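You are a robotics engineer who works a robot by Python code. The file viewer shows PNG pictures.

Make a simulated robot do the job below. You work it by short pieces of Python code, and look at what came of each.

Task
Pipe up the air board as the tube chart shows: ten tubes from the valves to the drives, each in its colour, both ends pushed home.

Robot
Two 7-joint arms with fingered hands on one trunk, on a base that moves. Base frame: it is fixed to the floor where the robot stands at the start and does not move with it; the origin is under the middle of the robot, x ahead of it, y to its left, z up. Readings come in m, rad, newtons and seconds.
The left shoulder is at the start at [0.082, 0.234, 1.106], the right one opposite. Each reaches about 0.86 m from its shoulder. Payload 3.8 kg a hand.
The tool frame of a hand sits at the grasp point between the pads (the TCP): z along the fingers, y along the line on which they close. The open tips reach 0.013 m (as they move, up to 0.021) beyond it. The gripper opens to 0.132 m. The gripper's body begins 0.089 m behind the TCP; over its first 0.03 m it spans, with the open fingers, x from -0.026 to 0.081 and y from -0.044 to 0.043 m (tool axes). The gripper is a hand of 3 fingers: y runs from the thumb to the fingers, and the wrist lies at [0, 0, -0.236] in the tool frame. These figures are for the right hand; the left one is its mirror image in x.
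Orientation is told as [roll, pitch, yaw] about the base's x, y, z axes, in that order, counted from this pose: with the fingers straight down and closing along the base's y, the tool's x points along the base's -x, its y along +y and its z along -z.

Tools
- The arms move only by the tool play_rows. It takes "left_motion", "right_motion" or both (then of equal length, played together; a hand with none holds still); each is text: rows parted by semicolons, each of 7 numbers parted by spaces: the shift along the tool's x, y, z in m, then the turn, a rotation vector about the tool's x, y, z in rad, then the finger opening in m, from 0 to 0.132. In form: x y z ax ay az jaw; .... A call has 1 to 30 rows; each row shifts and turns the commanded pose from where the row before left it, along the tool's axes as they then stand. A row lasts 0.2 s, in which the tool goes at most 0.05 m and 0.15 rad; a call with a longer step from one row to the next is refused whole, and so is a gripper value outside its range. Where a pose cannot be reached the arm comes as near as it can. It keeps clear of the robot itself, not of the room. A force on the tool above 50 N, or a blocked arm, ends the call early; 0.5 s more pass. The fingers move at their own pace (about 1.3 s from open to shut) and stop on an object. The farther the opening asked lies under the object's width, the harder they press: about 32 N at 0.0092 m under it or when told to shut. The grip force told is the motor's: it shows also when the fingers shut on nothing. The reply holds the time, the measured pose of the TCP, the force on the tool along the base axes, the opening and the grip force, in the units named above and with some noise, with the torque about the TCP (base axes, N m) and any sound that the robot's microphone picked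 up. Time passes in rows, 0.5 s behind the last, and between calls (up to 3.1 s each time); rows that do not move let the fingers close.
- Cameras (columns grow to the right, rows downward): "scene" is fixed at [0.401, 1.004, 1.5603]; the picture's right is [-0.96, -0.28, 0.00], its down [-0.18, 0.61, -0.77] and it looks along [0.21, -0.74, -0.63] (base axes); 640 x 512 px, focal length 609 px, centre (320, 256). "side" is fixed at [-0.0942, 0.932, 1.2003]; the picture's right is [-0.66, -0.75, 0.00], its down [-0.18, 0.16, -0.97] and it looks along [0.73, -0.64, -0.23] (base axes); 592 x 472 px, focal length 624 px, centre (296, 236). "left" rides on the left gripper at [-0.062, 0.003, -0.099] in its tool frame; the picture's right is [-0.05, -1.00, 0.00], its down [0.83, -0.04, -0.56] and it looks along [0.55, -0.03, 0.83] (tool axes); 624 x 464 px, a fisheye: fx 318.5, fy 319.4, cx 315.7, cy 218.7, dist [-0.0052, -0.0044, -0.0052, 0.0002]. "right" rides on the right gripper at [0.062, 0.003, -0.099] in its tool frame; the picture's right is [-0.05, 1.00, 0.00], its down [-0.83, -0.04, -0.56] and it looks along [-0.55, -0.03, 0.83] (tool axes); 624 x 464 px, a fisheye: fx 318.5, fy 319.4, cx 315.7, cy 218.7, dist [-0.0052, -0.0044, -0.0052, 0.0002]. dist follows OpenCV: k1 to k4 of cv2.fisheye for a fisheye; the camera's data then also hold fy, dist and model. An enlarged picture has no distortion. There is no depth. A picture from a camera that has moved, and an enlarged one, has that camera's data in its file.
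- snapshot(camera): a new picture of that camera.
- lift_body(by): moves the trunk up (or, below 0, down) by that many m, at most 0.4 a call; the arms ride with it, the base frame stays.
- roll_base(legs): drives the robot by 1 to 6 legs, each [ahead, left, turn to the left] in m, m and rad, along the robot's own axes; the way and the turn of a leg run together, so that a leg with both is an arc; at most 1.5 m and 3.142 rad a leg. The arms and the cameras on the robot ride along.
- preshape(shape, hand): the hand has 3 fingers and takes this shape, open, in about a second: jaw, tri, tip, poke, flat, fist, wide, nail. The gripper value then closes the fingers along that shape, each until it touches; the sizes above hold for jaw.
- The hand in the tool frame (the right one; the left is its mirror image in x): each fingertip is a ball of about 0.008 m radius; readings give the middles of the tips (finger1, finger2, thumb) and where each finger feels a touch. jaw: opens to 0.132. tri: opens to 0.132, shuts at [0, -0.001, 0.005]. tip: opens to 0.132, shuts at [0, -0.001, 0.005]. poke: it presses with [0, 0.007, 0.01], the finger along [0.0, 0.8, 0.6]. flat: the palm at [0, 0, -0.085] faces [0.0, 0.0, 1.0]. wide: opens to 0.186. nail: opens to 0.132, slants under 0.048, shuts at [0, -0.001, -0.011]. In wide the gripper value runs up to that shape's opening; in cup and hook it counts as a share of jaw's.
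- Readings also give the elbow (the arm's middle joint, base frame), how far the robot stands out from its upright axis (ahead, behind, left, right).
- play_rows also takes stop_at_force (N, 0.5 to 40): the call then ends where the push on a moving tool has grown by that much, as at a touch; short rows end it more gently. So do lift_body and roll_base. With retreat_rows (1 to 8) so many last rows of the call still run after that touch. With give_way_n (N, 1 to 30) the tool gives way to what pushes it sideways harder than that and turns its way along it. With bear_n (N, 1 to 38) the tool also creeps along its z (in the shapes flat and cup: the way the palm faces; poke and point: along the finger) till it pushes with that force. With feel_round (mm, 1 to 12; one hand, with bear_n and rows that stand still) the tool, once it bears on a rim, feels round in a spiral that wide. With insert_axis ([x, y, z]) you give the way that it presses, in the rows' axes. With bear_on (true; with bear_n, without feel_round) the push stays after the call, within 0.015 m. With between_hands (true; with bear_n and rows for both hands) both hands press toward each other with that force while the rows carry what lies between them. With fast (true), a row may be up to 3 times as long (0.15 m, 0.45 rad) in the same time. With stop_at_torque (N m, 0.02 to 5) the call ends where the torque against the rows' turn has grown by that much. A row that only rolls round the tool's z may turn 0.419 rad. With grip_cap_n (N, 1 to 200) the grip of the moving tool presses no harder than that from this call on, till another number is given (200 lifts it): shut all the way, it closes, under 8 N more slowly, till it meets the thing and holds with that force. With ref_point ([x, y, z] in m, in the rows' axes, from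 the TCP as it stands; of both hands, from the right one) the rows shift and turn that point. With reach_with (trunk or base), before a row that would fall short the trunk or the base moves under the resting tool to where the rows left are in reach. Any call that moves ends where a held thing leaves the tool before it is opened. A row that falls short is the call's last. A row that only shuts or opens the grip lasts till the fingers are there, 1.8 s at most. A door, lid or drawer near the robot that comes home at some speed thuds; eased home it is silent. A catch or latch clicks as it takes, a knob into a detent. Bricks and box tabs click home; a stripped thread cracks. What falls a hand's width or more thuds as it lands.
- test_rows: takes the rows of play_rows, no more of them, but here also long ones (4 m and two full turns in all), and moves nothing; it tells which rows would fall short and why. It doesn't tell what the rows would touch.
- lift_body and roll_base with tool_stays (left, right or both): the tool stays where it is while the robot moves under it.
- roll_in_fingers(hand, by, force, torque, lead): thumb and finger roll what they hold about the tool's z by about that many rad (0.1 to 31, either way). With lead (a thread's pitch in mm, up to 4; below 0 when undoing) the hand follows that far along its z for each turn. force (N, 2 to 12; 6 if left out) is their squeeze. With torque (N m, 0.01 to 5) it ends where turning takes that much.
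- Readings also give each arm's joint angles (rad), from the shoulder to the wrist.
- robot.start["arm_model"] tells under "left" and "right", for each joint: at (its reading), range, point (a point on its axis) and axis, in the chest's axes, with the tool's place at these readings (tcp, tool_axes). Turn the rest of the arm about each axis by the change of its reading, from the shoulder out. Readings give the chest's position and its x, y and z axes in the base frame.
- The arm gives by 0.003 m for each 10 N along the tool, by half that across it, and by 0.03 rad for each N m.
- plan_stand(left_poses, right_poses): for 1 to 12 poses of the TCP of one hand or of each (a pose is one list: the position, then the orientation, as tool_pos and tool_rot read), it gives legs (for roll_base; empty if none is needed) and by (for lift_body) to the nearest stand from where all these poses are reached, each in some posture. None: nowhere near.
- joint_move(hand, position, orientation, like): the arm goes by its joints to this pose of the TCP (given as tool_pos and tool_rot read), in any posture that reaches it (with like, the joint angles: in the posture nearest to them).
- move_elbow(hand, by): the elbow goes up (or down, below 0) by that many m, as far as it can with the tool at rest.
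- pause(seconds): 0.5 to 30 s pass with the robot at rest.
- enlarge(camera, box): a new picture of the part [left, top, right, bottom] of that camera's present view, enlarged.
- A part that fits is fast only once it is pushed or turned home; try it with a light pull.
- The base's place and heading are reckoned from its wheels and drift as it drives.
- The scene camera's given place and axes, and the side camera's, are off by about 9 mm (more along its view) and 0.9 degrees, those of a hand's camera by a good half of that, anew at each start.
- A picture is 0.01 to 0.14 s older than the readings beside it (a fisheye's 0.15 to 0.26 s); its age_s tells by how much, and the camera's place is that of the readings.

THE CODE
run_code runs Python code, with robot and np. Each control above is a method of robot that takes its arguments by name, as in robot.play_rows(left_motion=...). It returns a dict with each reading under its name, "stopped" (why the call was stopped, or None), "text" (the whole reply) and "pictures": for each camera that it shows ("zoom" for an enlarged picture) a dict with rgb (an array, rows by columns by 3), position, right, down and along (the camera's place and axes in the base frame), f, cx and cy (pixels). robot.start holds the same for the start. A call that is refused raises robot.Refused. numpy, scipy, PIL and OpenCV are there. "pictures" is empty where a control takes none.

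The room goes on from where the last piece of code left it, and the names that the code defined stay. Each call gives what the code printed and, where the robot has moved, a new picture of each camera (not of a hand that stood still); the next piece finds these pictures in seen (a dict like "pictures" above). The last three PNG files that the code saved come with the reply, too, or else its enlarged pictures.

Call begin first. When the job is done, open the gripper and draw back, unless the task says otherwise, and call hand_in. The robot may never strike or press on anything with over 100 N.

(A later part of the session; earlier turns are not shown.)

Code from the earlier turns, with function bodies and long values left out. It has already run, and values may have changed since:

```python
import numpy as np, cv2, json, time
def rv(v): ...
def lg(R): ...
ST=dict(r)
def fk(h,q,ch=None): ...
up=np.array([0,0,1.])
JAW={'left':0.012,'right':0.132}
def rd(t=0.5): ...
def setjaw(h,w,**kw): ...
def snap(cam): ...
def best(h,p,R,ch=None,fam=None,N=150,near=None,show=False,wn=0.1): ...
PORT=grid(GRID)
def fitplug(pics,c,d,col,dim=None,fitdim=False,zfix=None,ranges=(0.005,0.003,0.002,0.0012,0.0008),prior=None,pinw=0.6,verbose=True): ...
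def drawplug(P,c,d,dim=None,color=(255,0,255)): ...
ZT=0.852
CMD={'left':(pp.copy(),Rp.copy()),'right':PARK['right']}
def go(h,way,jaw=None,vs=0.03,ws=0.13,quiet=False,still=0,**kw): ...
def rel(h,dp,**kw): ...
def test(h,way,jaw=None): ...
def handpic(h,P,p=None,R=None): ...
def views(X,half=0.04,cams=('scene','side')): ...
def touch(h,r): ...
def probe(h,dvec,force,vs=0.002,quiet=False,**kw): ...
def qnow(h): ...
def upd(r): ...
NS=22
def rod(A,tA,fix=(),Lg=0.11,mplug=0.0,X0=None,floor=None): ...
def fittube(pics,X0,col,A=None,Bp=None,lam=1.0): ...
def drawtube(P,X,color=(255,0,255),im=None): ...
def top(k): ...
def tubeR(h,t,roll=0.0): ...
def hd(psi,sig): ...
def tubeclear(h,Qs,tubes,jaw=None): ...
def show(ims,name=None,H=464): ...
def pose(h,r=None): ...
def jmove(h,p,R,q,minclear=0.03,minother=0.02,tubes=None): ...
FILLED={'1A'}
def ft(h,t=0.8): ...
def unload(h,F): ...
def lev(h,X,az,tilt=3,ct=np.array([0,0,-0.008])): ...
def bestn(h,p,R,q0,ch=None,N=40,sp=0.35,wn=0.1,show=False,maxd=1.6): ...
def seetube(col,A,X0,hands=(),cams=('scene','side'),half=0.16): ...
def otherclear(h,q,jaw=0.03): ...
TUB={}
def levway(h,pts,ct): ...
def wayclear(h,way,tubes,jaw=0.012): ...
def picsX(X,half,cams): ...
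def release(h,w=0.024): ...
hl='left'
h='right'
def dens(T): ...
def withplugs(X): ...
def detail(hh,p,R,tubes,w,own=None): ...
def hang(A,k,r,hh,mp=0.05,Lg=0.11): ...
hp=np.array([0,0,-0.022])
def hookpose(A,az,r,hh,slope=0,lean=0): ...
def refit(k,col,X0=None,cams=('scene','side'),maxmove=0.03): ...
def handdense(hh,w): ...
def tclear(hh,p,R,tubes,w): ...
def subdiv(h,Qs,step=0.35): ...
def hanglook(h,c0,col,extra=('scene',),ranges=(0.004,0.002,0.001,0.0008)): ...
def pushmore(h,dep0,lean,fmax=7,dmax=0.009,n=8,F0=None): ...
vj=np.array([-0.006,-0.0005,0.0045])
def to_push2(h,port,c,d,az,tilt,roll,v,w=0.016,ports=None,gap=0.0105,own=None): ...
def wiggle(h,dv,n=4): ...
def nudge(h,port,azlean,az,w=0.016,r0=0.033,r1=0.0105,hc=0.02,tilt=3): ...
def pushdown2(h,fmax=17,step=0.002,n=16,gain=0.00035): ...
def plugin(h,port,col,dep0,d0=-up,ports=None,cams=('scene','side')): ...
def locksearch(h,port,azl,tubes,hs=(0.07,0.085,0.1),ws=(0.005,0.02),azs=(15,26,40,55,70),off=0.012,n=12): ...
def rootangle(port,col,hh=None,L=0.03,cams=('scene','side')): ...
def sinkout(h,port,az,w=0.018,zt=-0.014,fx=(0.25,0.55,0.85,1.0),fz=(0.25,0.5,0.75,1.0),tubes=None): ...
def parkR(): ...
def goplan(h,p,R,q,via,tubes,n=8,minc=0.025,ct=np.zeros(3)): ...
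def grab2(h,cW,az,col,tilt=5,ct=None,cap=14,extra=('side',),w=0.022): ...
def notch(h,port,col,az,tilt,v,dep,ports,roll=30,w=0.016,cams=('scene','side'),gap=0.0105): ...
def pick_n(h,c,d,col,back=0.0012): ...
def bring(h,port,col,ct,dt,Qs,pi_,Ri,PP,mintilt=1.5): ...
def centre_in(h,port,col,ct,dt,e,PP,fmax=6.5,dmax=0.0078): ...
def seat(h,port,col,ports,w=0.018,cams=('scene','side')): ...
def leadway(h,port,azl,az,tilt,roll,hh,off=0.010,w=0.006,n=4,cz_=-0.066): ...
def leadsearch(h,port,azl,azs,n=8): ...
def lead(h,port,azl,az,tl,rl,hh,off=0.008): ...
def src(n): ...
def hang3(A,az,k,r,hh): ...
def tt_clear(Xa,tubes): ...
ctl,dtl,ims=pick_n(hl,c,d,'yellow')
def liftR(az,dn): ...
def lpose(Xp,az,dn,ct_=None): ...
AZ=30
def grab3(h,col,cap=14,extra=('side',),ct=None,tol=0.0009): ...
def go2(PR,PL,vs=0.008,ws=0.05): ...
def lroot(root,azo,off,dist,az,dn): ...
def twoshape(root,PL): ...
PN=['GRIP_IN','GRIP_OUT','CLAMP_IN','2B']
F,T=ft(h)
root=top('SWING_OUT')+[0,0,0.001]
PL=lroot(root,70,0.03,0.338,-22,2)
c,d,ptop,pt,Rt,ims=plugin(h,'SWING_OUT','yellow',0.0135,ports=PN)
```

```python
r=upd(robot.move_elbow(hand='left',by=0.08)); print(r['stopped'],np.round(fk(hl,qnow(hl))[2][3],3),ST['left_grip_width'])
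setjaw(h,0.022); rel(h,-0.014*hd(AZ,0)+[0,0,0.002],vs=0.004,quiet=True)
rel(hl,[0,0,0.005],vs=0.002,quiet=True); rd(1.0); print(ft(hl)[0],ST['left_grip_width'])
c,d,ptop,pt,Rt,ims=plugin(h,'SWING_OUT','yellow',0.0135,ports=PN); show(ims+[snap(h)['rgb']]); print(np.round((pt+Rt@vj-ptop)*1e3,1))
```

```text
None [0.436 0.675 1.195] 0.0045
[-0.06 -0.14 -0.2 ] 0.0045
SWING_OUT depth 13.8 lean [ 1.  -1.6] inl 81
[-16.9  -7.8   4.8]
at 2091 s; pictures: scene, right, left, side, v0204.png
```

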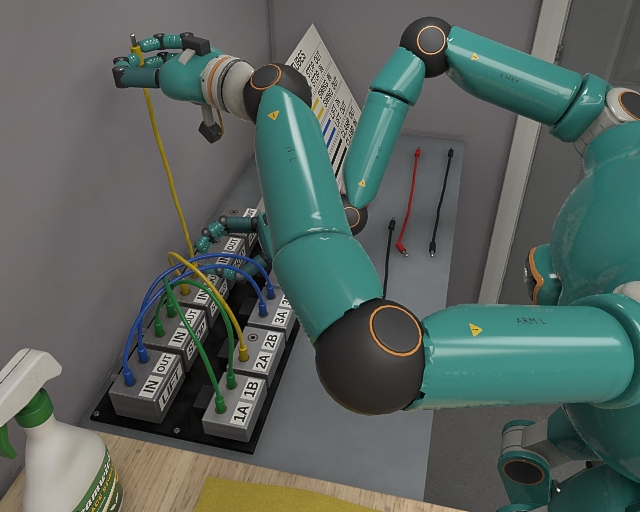

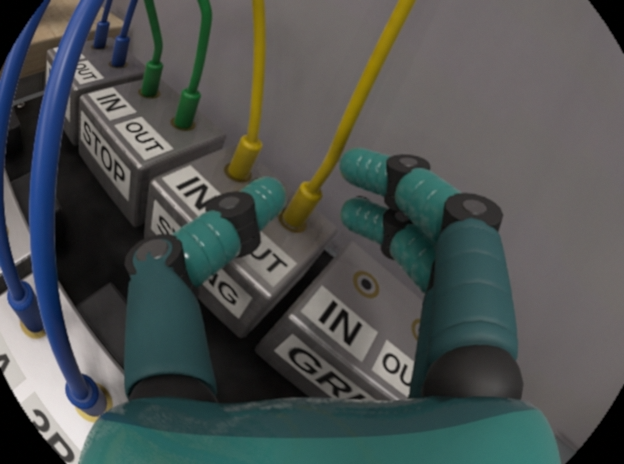

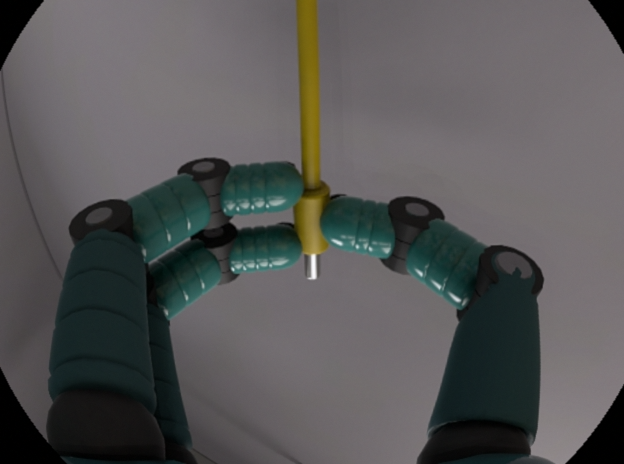

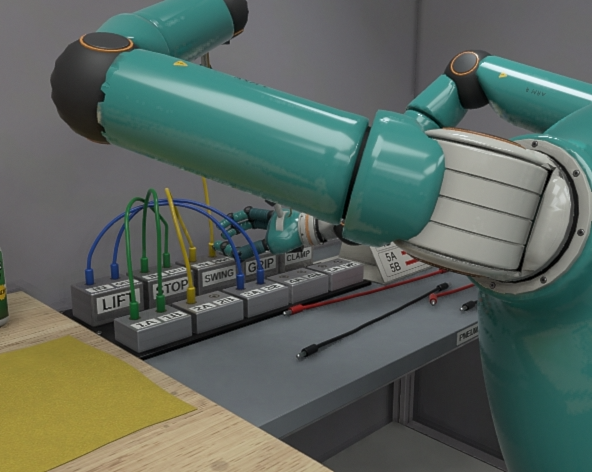

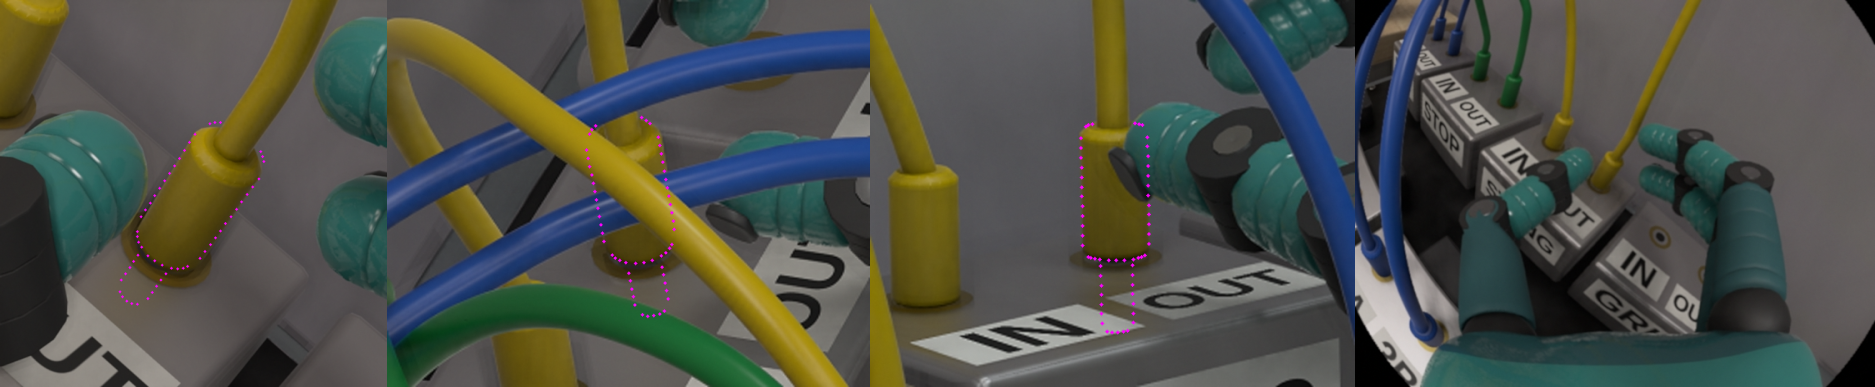

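```python
e=pt+Rt@vj-ptop-[0,0,0.0105]+0.0008*hd(AZ,0)
rel(h,[0,0,-e[2]],vs=0.003,quiet=True); rel(h,[-e[0],-e[1],0],vs=0.003,quiet=True); setjaw(h,0.016); rd()
c,d,ptop,pt,Rt,ims=plugin(h,'SWING_OUT','yellow',0.0135,ports=PN); e=pt+Rt@vj-ptop-[0,0,0.0105]+0.0008*hd(AZ,0); print(np.round(e*1e3,1))
if np.linalg.norm(e)>0.001: rel(h,-e*0.7,vs=0.002,quiet=True)
setjaw(h,0.0,grip_cap_n=14); rd(); print(ST[h+'_grip_width'],touch(h,rd()),ft(h)[0],ft(hl)[0])
c,d,ptop,pt,Rt,im2=plugin(h,'SWING_OUT','yellow',0.0135,ports=PN); show(ims[:1]+im2)
```

```text
SWING_OUT depth 13.9 lean [ 1.  -1.6] inl 77
[-0.6 -0.5  0.5]
0.0 None [-0.62  0.14  2.22] [ 0.09 -0.12 -3.75]
SWING_OUT depth 13.7 lean [1.3 0.3] inl 77
at 2099 s; pictures: scene, right, side, v0205.png
```

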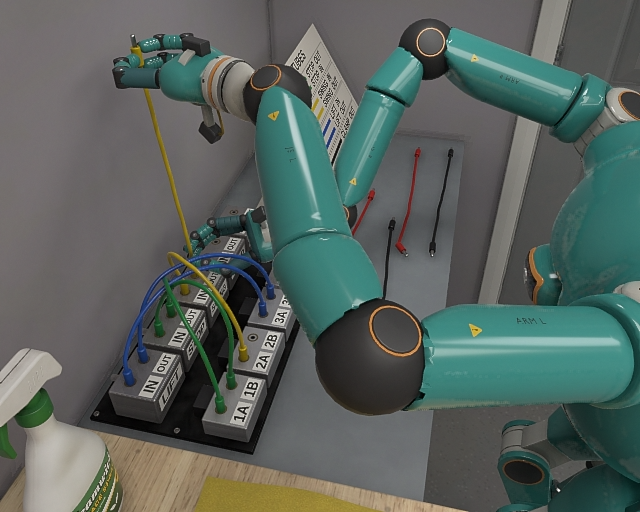

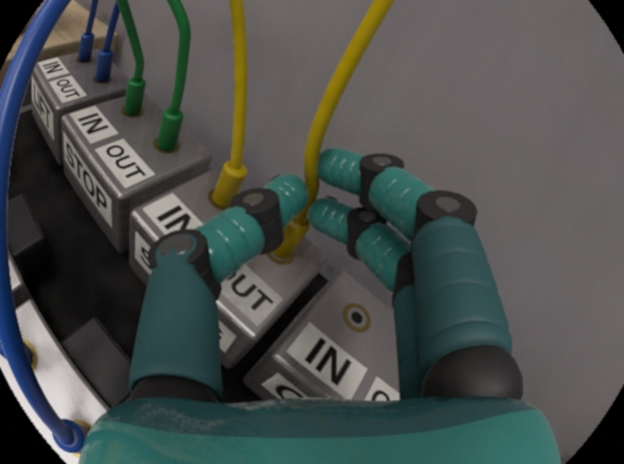

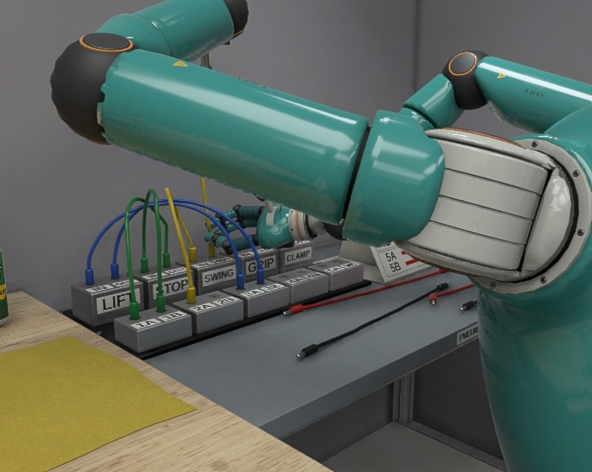

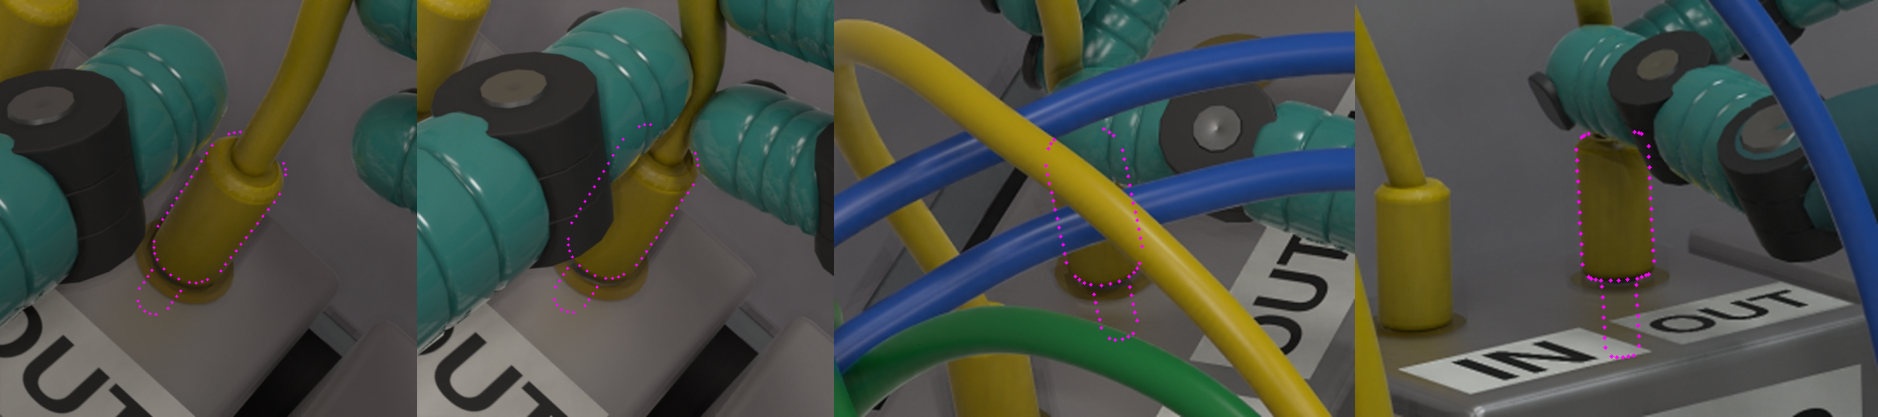

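```python
rel(hl,[0,0,-0.011],vs=0.004,quiet=True); print(ft(hl)[0],ST['left_grip_width'])
sn=seat(h,'SWING_OUT','yellow',PN); print(sn,ST['left_grip_width'])
```

```text
[-0.04  0.02  0.14] 0.0045
0.7mm F[-0.5, -0.5, 2.0] w0.0 
0.7mm F[-0.3, -1.0, 4.2] w0.0 
1.1mm F[-0.5, 0.3, 5.9] w0.0 
1.4mm F[-0.7, -0.3, 8.0] w0.0 
2.8mm F[-1.5, -0.2, 9.5] w0.0 
3.3mm F[-0.9, -0.1, 10.7] w0.0 
3.8mm F[-1.0, 0.6, 12.4] w0.0 
4.4mm F[-0.6, 0.1, 13.7] w0.0 
4.8mm F[-2.3, 0.4, 15.8] w0.0 
5.4mm F[-1.6, -0.2, 17.6] w0.0 
6.8mm F[-1.4, 0.1, 17.5] w0.0 
6.8mm F[-1.4, 0.1, 17.8] w0.0 
6.8mm F[-1.4, 0.0, 17.3] w0.0 
4.7mm F[-1.0, 0.8, 17.5] w0.0 
4.8mm F[-1.4, 0.4, 17.6] w0.0 
4.8mm F[-1.9, 0.0, 17.9] w0.0  
lat [-2.9  0.2  0. ]
SWING_OUT depth 11.2 lean [ 1.7 -0.8] inl 38
False 0.0045
at 2115 s; pictures: scene, right, left, side, v0206.png
```

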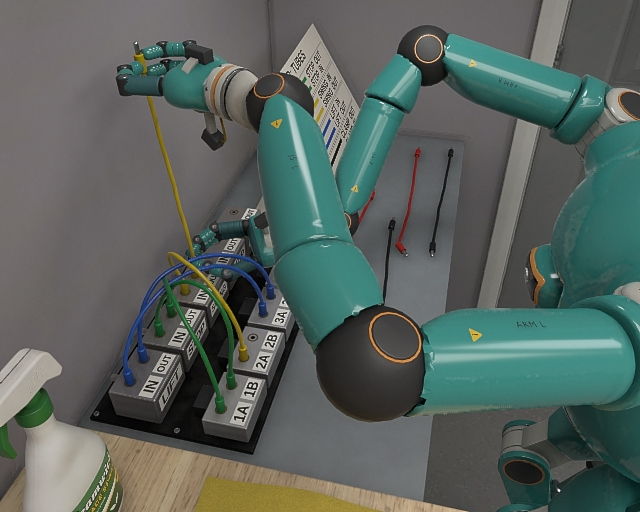

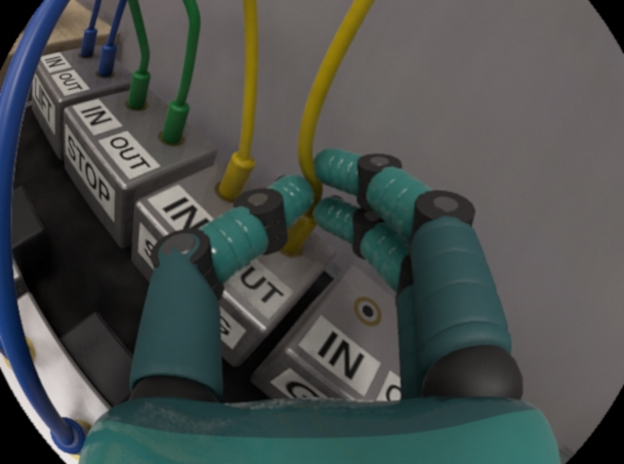

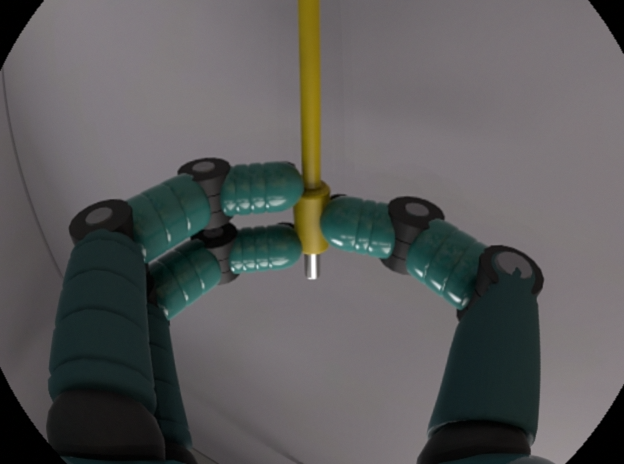

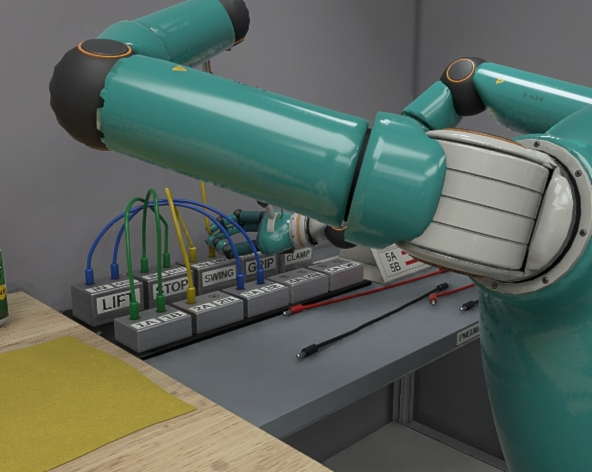

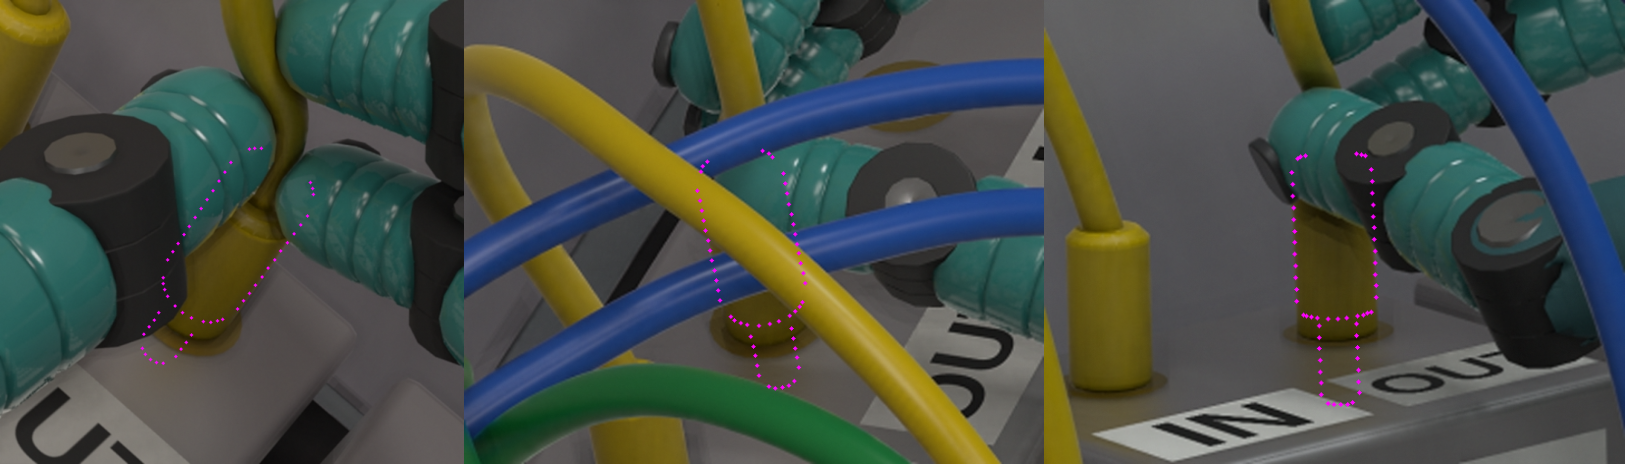

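```python
_upd0=upd; SOUNDS=[]
def upd(r):
    hd_=[l for l in r['text'].split('\n') if 'heard' in l]
    if hd_: SOUNDS.append((r.get('time'),hd_)); print('SOUND',hd_)
    return _upd0(r)
print(ft(h)[0])
sn=wiggle(h,np.array([0,0,-0.0015]),2) or wiggle(h,np.array([-0.0012,0,0]),2) or wiggle(h,np.array([0,0.0012,0]),1) or wiggle(h,np.array([0,-0.0012,0]),2)
V0=views(top('SWING_OUT')+[0,0.02,-0.012],0.035,('side',))
release(h,0.02); rd()
c,d,ptop,pt,Rt,ims=plugin(h,'SWING_OUT','yellow',0.0145,ports=PN); show(ims+[V0[0]['rgb']])
```

```text
[-1.66 -0.14 17.72]
[786.8 327.4 947.9] [-1.8  0.6 19. ] []
[786.1 326.6 947.6] [-2.3 -0.5 21.5] []
[784.3 327.  946.7] [-1.2  0.8 21. ] []
[784.  326.4 946. ] [-0.5  0.2 20.9] []
[783.8 326.9 945.8] [-1.5 -0.1 21.1] []
[783.6 326.8 945.7] [-0.8  0.5 20.4] []
[783.6 326.4 945.6] [-0.2  2.2 20.8] []
right at [0.7843 0.3275 0.9487] cmd-meas [-0.9 -3.6 -5.7] 0.8deg F [0.6, 1.8, 5.9] w 0.0 g 14.4 q [ 2.31  0.58 -2.29  1.67 -0.22 -0.91 -2.62]
SWING_OUT depth 15.6 lean [ 0.3 -1.5] inl 71
at 2128 s; pictures: scene, right, side, v0207.png
```

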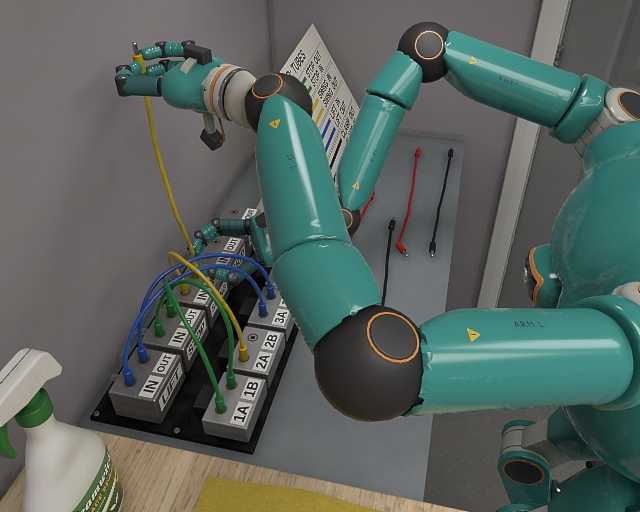

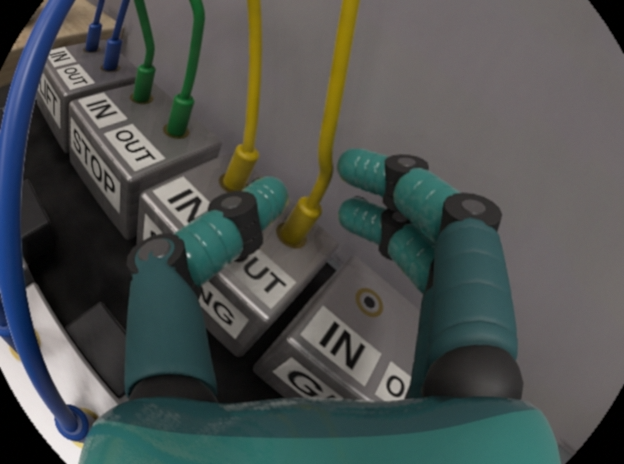

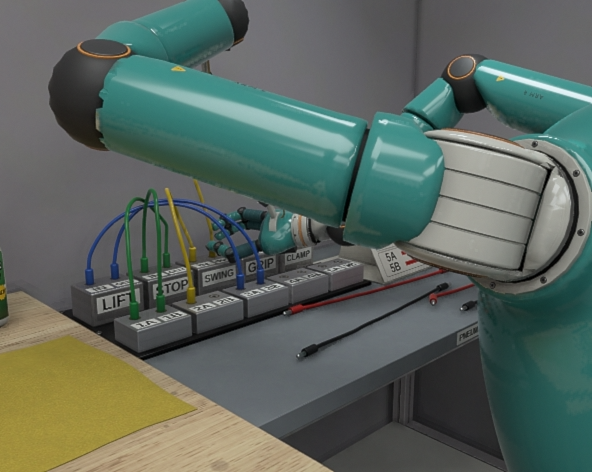

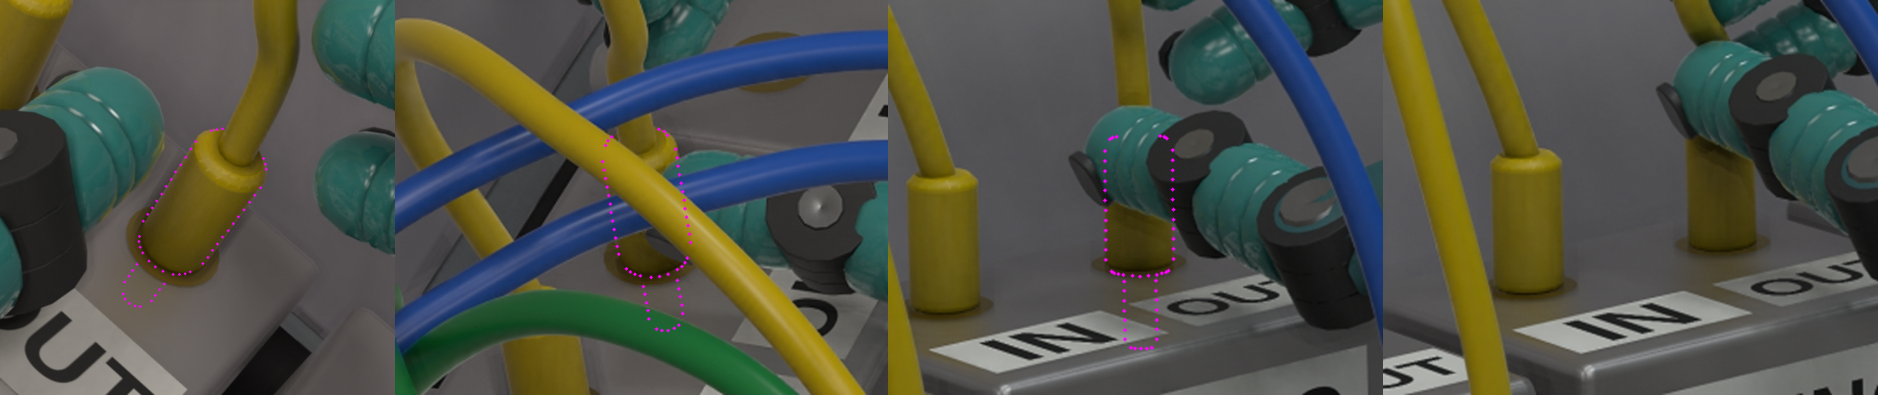

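```python
FILLED.add('SWING_OUT')
def backout(port,AZ,extra,w=None):
    v=np.array([0,0,0.005]); PS=PORT[port]
    p,R=CMD[h]; p1,R1=lev(h,PS+[0,0,0.036]-0.014*hd(AZ,0),AZ,8,v); wv=lg(R1@R.T); a=p+R@v; b=p1+R1@v
    way=[((a+(b-a)*f)-(rv(wv*f)@R)@v,rv(wv*f)@R) for f in (0.5,1)]+levway(h,[(PS+[0,0,0.04]-0.035*hd(AZ,0),AZ,8)]+extra,v)
    wayclear(h,way,list(TUB.values()),jaw=JAW[h]); tt=test(h,way)
    if 'every row' not in tt: print(tt[:300]); return False
    for P in way:
        go(h,P,vs=0.012,ws=0.08,quiet=True); F,T=ft(h); print(F,end=' ')
        if np.linalg.norm(F)>1.0: return False
    return True
ok=backout('SWING_OUT',AZ,[([0.73,0.265,0.985],30,10),([0.64,0.2,1.03],25,20)])
tS=top('SWING_OUT'); X=twoshape(tS,CMD[hl])
if ok: r=parkR()
wayL=[lpose(tS+hd(-160,0)*r_+[0,0,hh],az,dn) for r_,hh,az,dn in ((0.06,0.335,-30,12),(0.13,0.285,-48,32),(0.19,0.2,-72,55),(0.24,0.09,-100,76),(0.262,-0.01,-118,87),(0.265,-0.055,-122,90))]
print(test(hl,wayL)[:300]); q=qnow(hl)
for P in wayL:
    q=bestn(hl,*P,q,show=True); Y=twoshape(tS,P) if False else None; print('   ',np.round(P[0],3),round(otherclear(hl,q),3),round(tubeclear(hl,[q],list(TUB.values())),3))
show([P['rgb'] for P in views(tS+[0,0.02,0.0],0.04)])
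```

```text
room 0.006 tubes [0.072 0.045 0.016 0.112 0.021]
room 0.014 tubes [0.074 0.043 0.014 0.112 0.024]
room 0.014 tubes [0.076 0.038 0.01  0.115 0.029]
room 0.018 tubes [0.091 0.038 0.009 0.13  0.049]
room 0.053 tubes [0.144 0.078 0.043 0.183 0.112]
[-0.25  0.01  0.09] [ 0.04  0.09 -0.02] [-0.11 -0.35  0.12] [-0.2  -0.06  0.07] [0.02 0.16 0.13] jmove right 0.053 chart 0.218 stopped None [2.665, 1.602, -1.682, 2.429, 1.372, -1.539, -0.415] err [-0.7  1.1 -0.4]
every row is in reach
[ 2.11  1.13 -1.04  1.81  0.96 -0.9  -0.62] marg 0.70 arm 0.183 all 0.107
    [0.744 0.301 1.267] 0.255 0.153
[ 2.15  1.14 -1.03  1.78  1.58 -1.   -1.12] marg 0.73 arm 0.186 all 0.161
    [0.675 0.277 1.215] 0.204 0.153
[ 2.12  0.99 -1.03  1.65  1.9  -1.32 -1.6 ] marg 0.69 arm 0.177 all 0.177
    [0.615 0.258 1.128] 0.158 0.141
[ 2.13  0.8  -1.21  1.63  1.91 -1.5  -1.98] marg 0.50 arm 0.170 all 0.132
    [0.567 0.245 1.017] 0.151 0.1
[ 2.05  0.66 -1.34  1.69  1.74 -1.5  -2.16] marg 0.50 arm 0.176 all 0.049
    [0.547 0.239 0.917] 0.131 0.074
[ 1.98  0.61 -1.37  1.69  1.62 -1.5  -2.19] marg 0.51 arm 0.173 all 0.024
    [0.545 0.238 0.872] 0.12 0.056
at 2142 s; pictures: scene, right, side, v0208.png
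```

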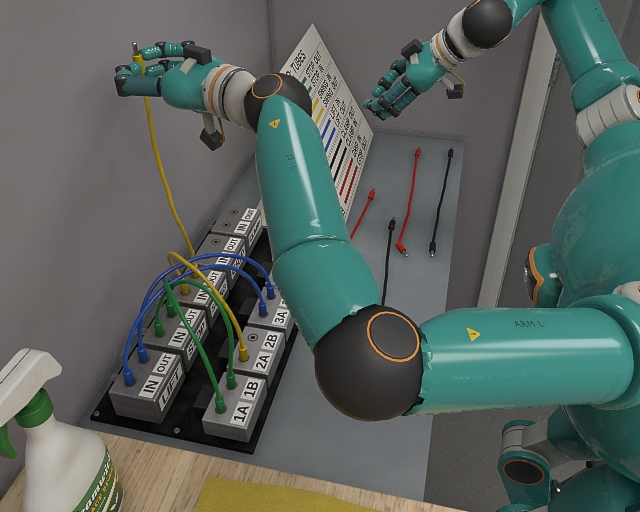

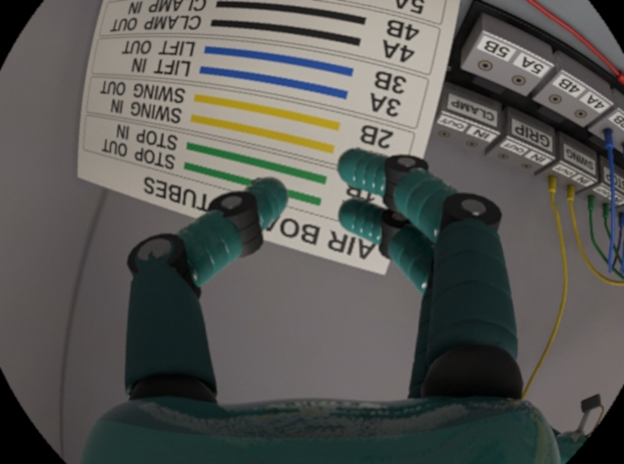

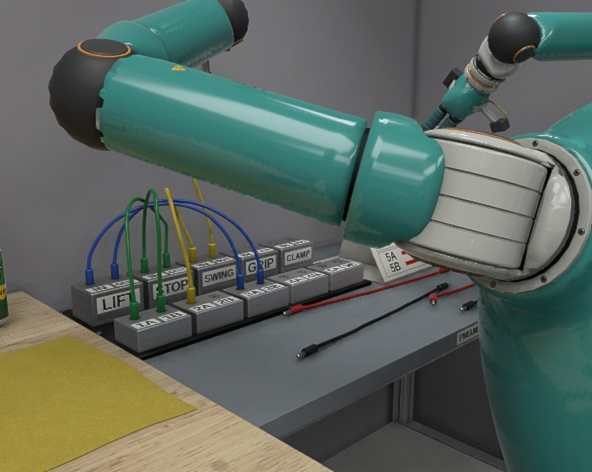

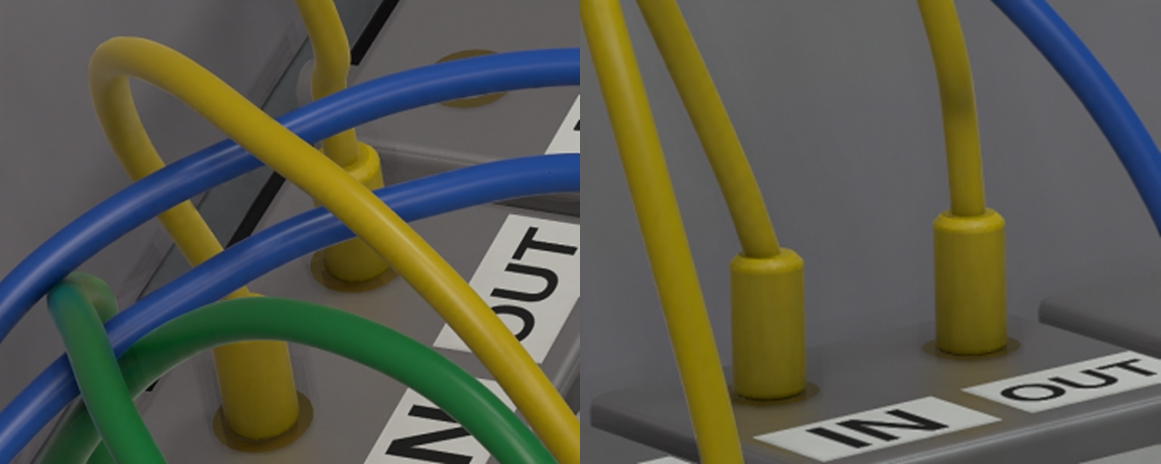

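```python
ims=[]
for P in wayL[:5]:
    go(hl,P,vs=0.01,ws=0.06,quiet=True); F,T=ft(hl,0.5); print(F,ST['left_grip_width']); ims.append(views(np.array([0.68,0.29,1.02]),0.16,('side',))[0]['rgb'])
    if np.linalg.norm(F)>2 or ST[hl+'_grip_width']<0.0035: break
show(ims[1:])
```

```text
[-0.03  0.18 -0.2 ] 0.0042
[ 0.48 -0.07 -0.29] 0.0042
[-0.19 -0.02 -0.19] 0.0042
[ 0.06 -0.39 -0.24] 0.0042
[-0.24 -0.09 -0.07] 0.0042
at 2158 s; pictures: scene, left, side, v0209.png
```

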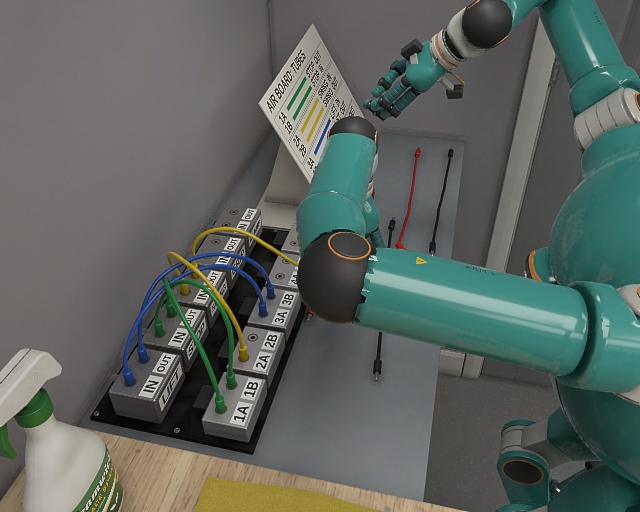

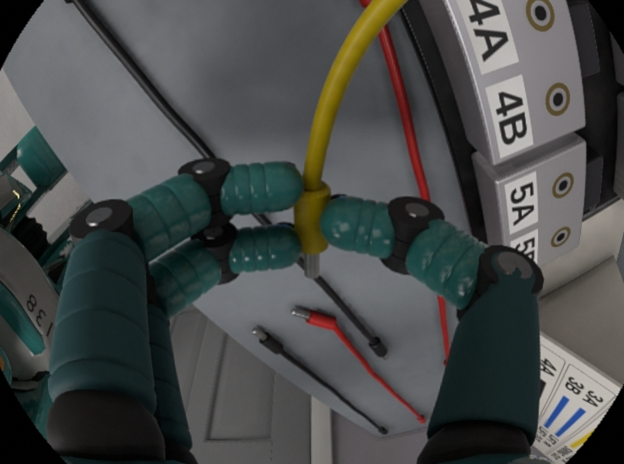

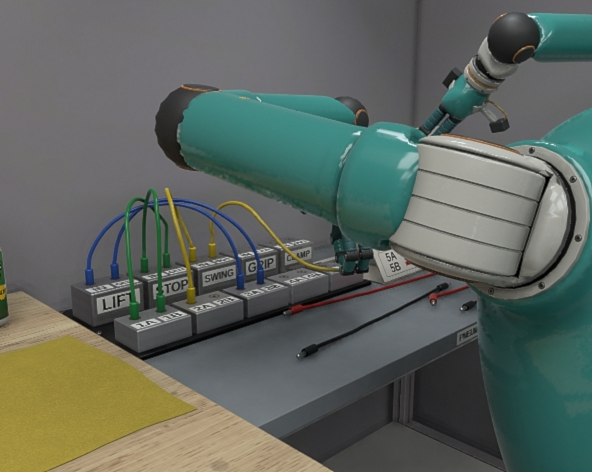

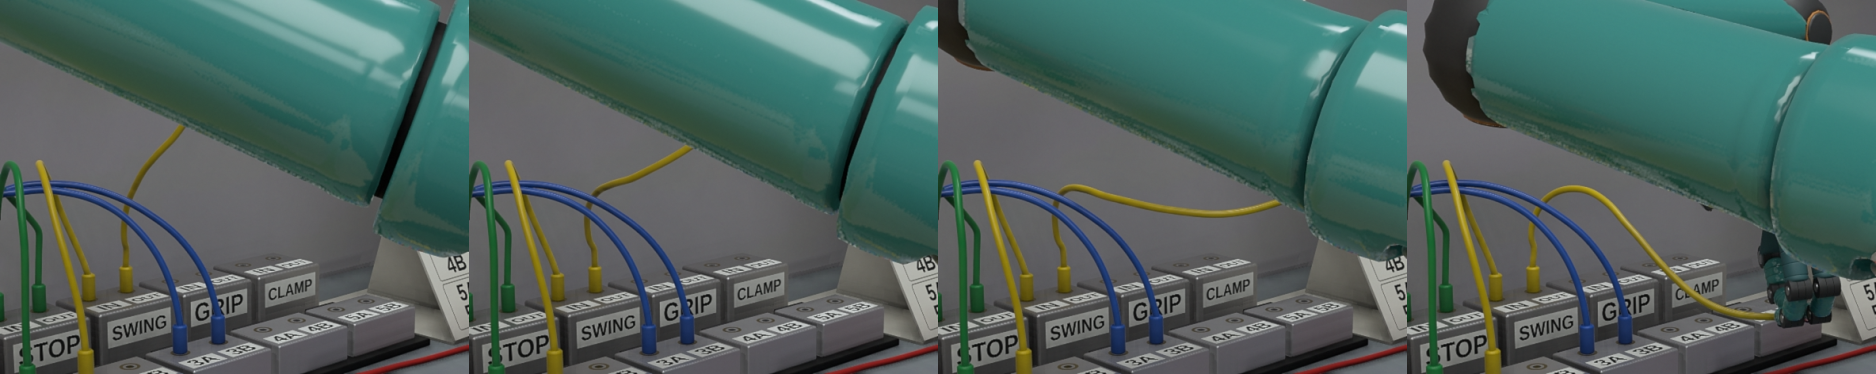

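```python
P=lpose(tS+hd(-160,0)*0.278+[0,0,-0.06],-125,90); go(hl,P,vs=0.008,ws=0.06,quiet=True); print(np.round(P[0],3))
go(hl,(np.array([P[0][0],P[0][1],ZT+0.002]),P[1]),vs=0.006,quiet=True); probe(hl,[0,0,-0.011],2); rel(hl,[0,0,0.001],quiet=True)
setjaw(hl,0.02,grip_cap_n=200); rd(0.5); im0=snap(hl)['rgb']; rel(hl,[0,0,0.03],vs=0.008,quiet=True); rel(hl,[-0.02,0,0.09],vs=0.02,quiet=True); rd()
im1=snap(hl)['rgb']
Bp=np.array([0.545,0.235,0.862]); X0=rod(tS,up,[(NS,Bp,None)],X0=np.array([tS+(Bp-tS)*s+[0,0,0.1*np.sin(np.pi*s)] for s in np.linspace(0,1,NS+1)]))
X,ims=seetube('yellow',tS,X0); print(np.round(X[::2],3)); show([im0,im1]+ims)
```

```text
[0.533 0.234 0.867]
probe 3.4 of 11.0 mm stopped F [-0.2, 0.4, -1.0] touch [[-0.0078, 0.0048, -0.0061], [0.0108, 0.005, -0.0078], [0.0021, -0.0071, -0.007]] []
[[0.794 0.327 0.936]
 [0.783 0.329 0.965]
 [0.761 0.327 0.986]
 [0.732 0.323 0.996]
 [0.701 0.317 0.996]
 [0.672 0.31  0.987]
 [0.648 0.299 0.972]
 [0.632 0.282 0.952]
 [0.627 0.261 0.931]
 [0.63  0.238 0.912]
 [0.637 0.213 0.894]
 [0.644 0.189 0.876]]
at 2167 s; pictures: scene, left, side, v0210.png
```

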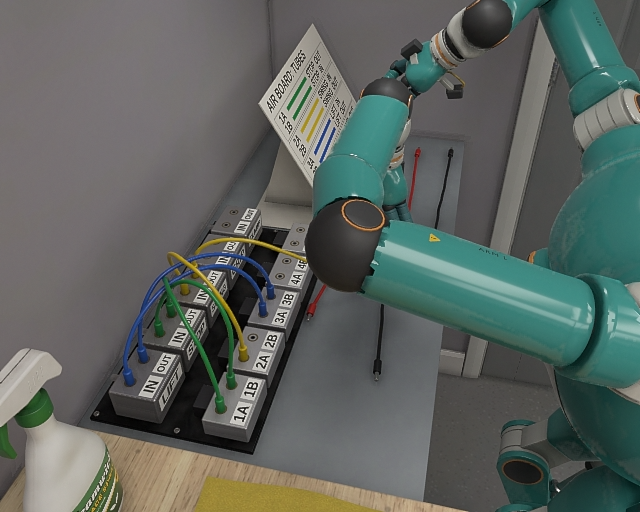

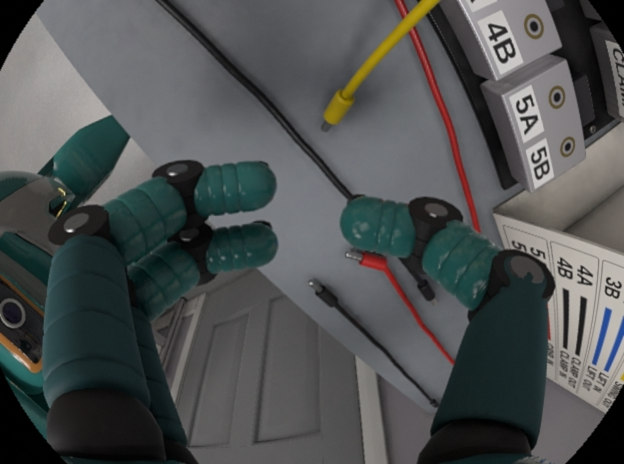

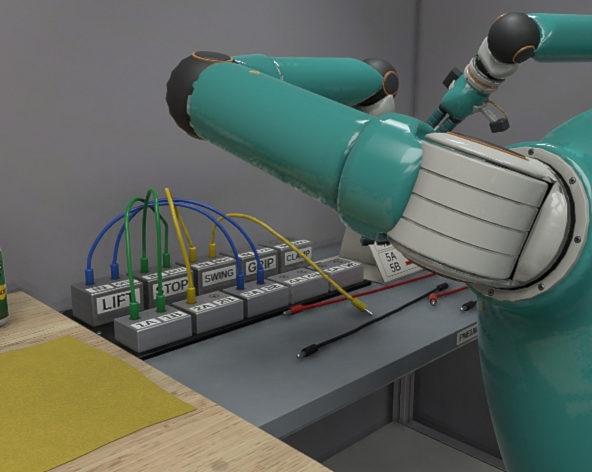

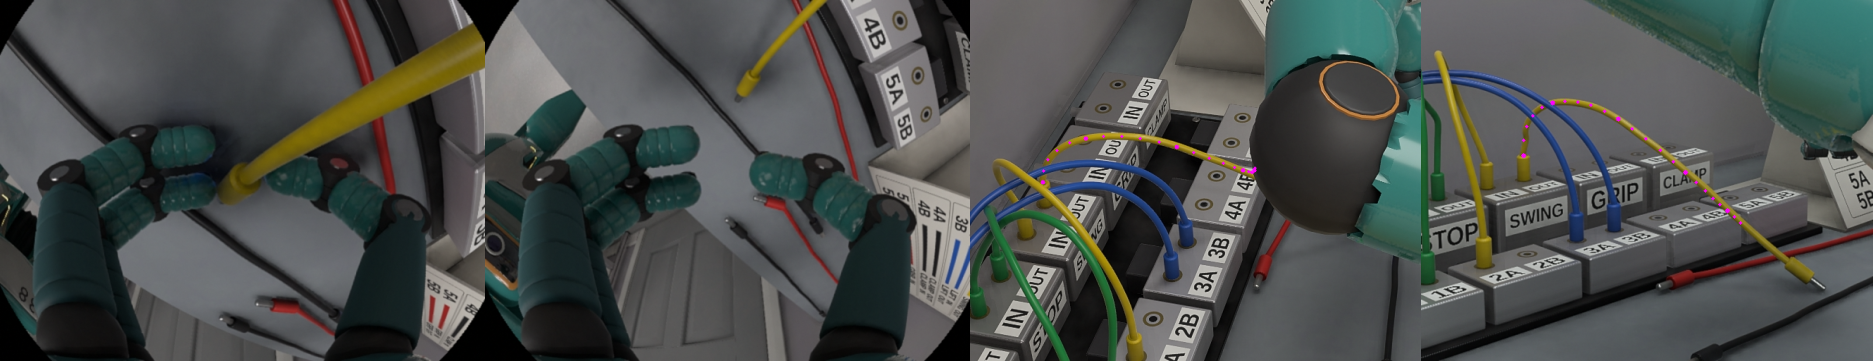

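```python
c,ims=None,[]
pics=picsX(np.array([0.54,0.24,0.868]),0.035,('side','left'))
c,d,_,inl=fitplug(pics,np.array([0.54,0.24,0.868]),hd(-150,35),'yellow',ranges=(0.01,0.006,0.003,0.0015))
Bp=c-0.012*d; X0=rod(tS,up,[(NS,Bp,None)],X0=np.array([tS+(Bp-tS)*s+[0,0,0.1*np.sin(np.pi*s)] for s in np.linspace(0,1,NS+1)]))
pics2=views((X0.min(0)+X0.max(0))/2,0.16)
X=fittube(pics2,X0,'yellow',A=tS,Bp=Bp); print(np.round(X[::2],3)); show([drawplug(P,c,d) for P in pics]+[drawtube(P,X) for P in pics2])
def hookRf(az,lean=0,slope=0,flip=True): return tubeR(hl,-hd(az,slope) if flip else hd(az,slope),lean)
def hookposef(A,az,r,hh,slope=0,lean=0,flip=True):
    R=hookRf(az,lean,slope,flip); return A+hd(az,0)*r+[0,0,hh]-R@hp,R
v=X[14]-X[8]; azt=np.degrees(np.arctan2(v[1],v[0])); print(azt)
for lean in (-10,0,10):
    Rh=hookRf(azt,lean,10); ph=X[12]+Rh[:,2]*0.035; print(lean,np.round(Rh[:,2],2),detail(hl,ph,Rh,TUB,0.04)); best(hl,ph,Rh,fam=-1,near=qnow(hl),wn=0.03,show=True)
    best(hl,*hookposef(tS,-165,0.085,0.145,0,lean),fam=-1,near=qnow(hl),wn=0.03,show=True)
```

```text
plug yellow [0.5348 0.2345 0.8732] [-0.5546 -0.4461 -0.7024] inl 36 / 71 
[[0.794 0.326 0.935]
 [0.784 0.329 0.964]
 [0.763 0.328 0.986]
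 [0.735 0.324 0.996]
 [0.705 0.317 0.996]
 [0.678 0.307 0.986]
 [0.655 0.295 0.971]
 [0.635 0.28  0.952]
 [0.616 0.267 0.933]
 [0.594 0.256 0.914]
 [0.569 0.247 0.897]
 [0.543 0.24  0.881]]
-152.47164667198382
-10 [ 0.23 -0.07 -0.97] g_a Tkn 149 | b_a Tmid 27 | b_b Ttip 12 | g_b Tkn 151 | y_1 Tkn 105 | valves Ttip 42
left [ 2.1   0.81 -1.39  1.59  1.57 -1.4   0.16] marg 0.61 clear 0.164 elbow [0.48 0.58 1.17]
left [ 2.46  0.67 -1.77  0.93  2.25 -1.49 -0.59] marg 0.51 clear 0.122 elbow [0.46 0.52 1.26]
0 [ 0.15  0.08 -0.98] g_a Tkn 150 | b_a Tmid 30 | b_b Ttip 16 | g_b Tkn 153 | y_1 Tkn 109 | valves F2tip 44
left [ 2.31  0.7  -1.69  1.45  1.8  -1.38  0.1 ] marg 0.62 clear 0.163 elbow [0.48 0.54 1.22]
left [ 2.54  0.48 -2.07  0.72  2.44 -1.6  -0.71] marg 0.41 clear 0.110 elbow [0.46 0.46 1.26]
10 [ 0.07  0.23 -0.97] g_a Tmid 151 | b_a Tmid 34 | b_b Ttip 19 | g_b Tkn 157 | y_1 Tmid 110 | valves F2tip 40
left [ 2.42  0.56 -1.89  1.28  1.99 -1.45  0.  ] marg 0.54 clear 0.132 elbow [0.47 0.49 1.24]
left [ 2.47  0.27 -2.11  0.34  2.36 -1.85 -0.82] marg 0.16 clear 0.081 elbow [0.46 0.4  1.22]
at 2167 s; pictures: v0211.png
```

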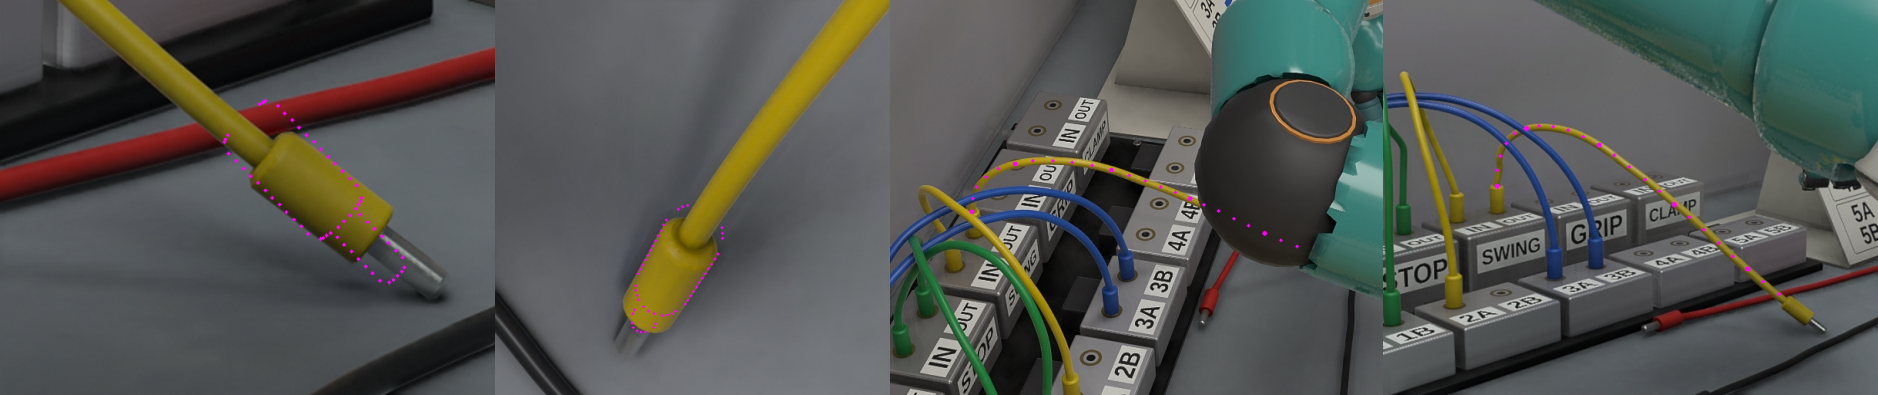

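```python
K=13; Rh=hookRf(-155,-8,10); ph=X[K]+Rh[:,2]*0.035; print(detail(hl,ph,Rh,TUB,0.04))
qd=best(hl,ph,Rh,fam=-1,near=qnow(hl),wn=0.03); q=best(hl,ph-Rh[:,2]*0.1,Rh,fam=-1,near=qd,wn=0.2,show=True)
rel(hl,[0,0,0.06],quiet=True); setjaw(hl,0.04,grip_cap_n=200)
r=jmove(hl,ph-Rh[:,2]*0.1,Rh,q,tubes=[X]+list(TUB.values())); rd()
if r is not None:
    pics=views(X[K],0.14,('side',))+[handpic(hl,snap(hl),*pose(hl))]
    X2=fittube(pics,X,'yellow',A=tS,Bp=Bp); print(np.round(X2[K]*1e3-X[K]*1e3,1)); show([drawtube(P,X2) for P in pics])
```

```text
g_a Tkn 160 | b_a Tmid 36 | b_b Ttip 21 | g_b Tkn 158 | y_1 Tkn 112 | valves Ttip 34
left [ 2.39  0.85 -1.53  1.61  1.83 -1.43  0.11] marg 0.58 clear 0.177 elbow [0.46 0.58 1.25]
jmove left 0.128 valves 0.11 stopped None [2.382, 0.852, -1.508, 1.607, 1.824, -1.442, 0.113] err [-0.2 -0.4  0.1]
[-7.1  4.9  1.4]
at 2173 s; pictures: scene, left, side, v0212.png
```

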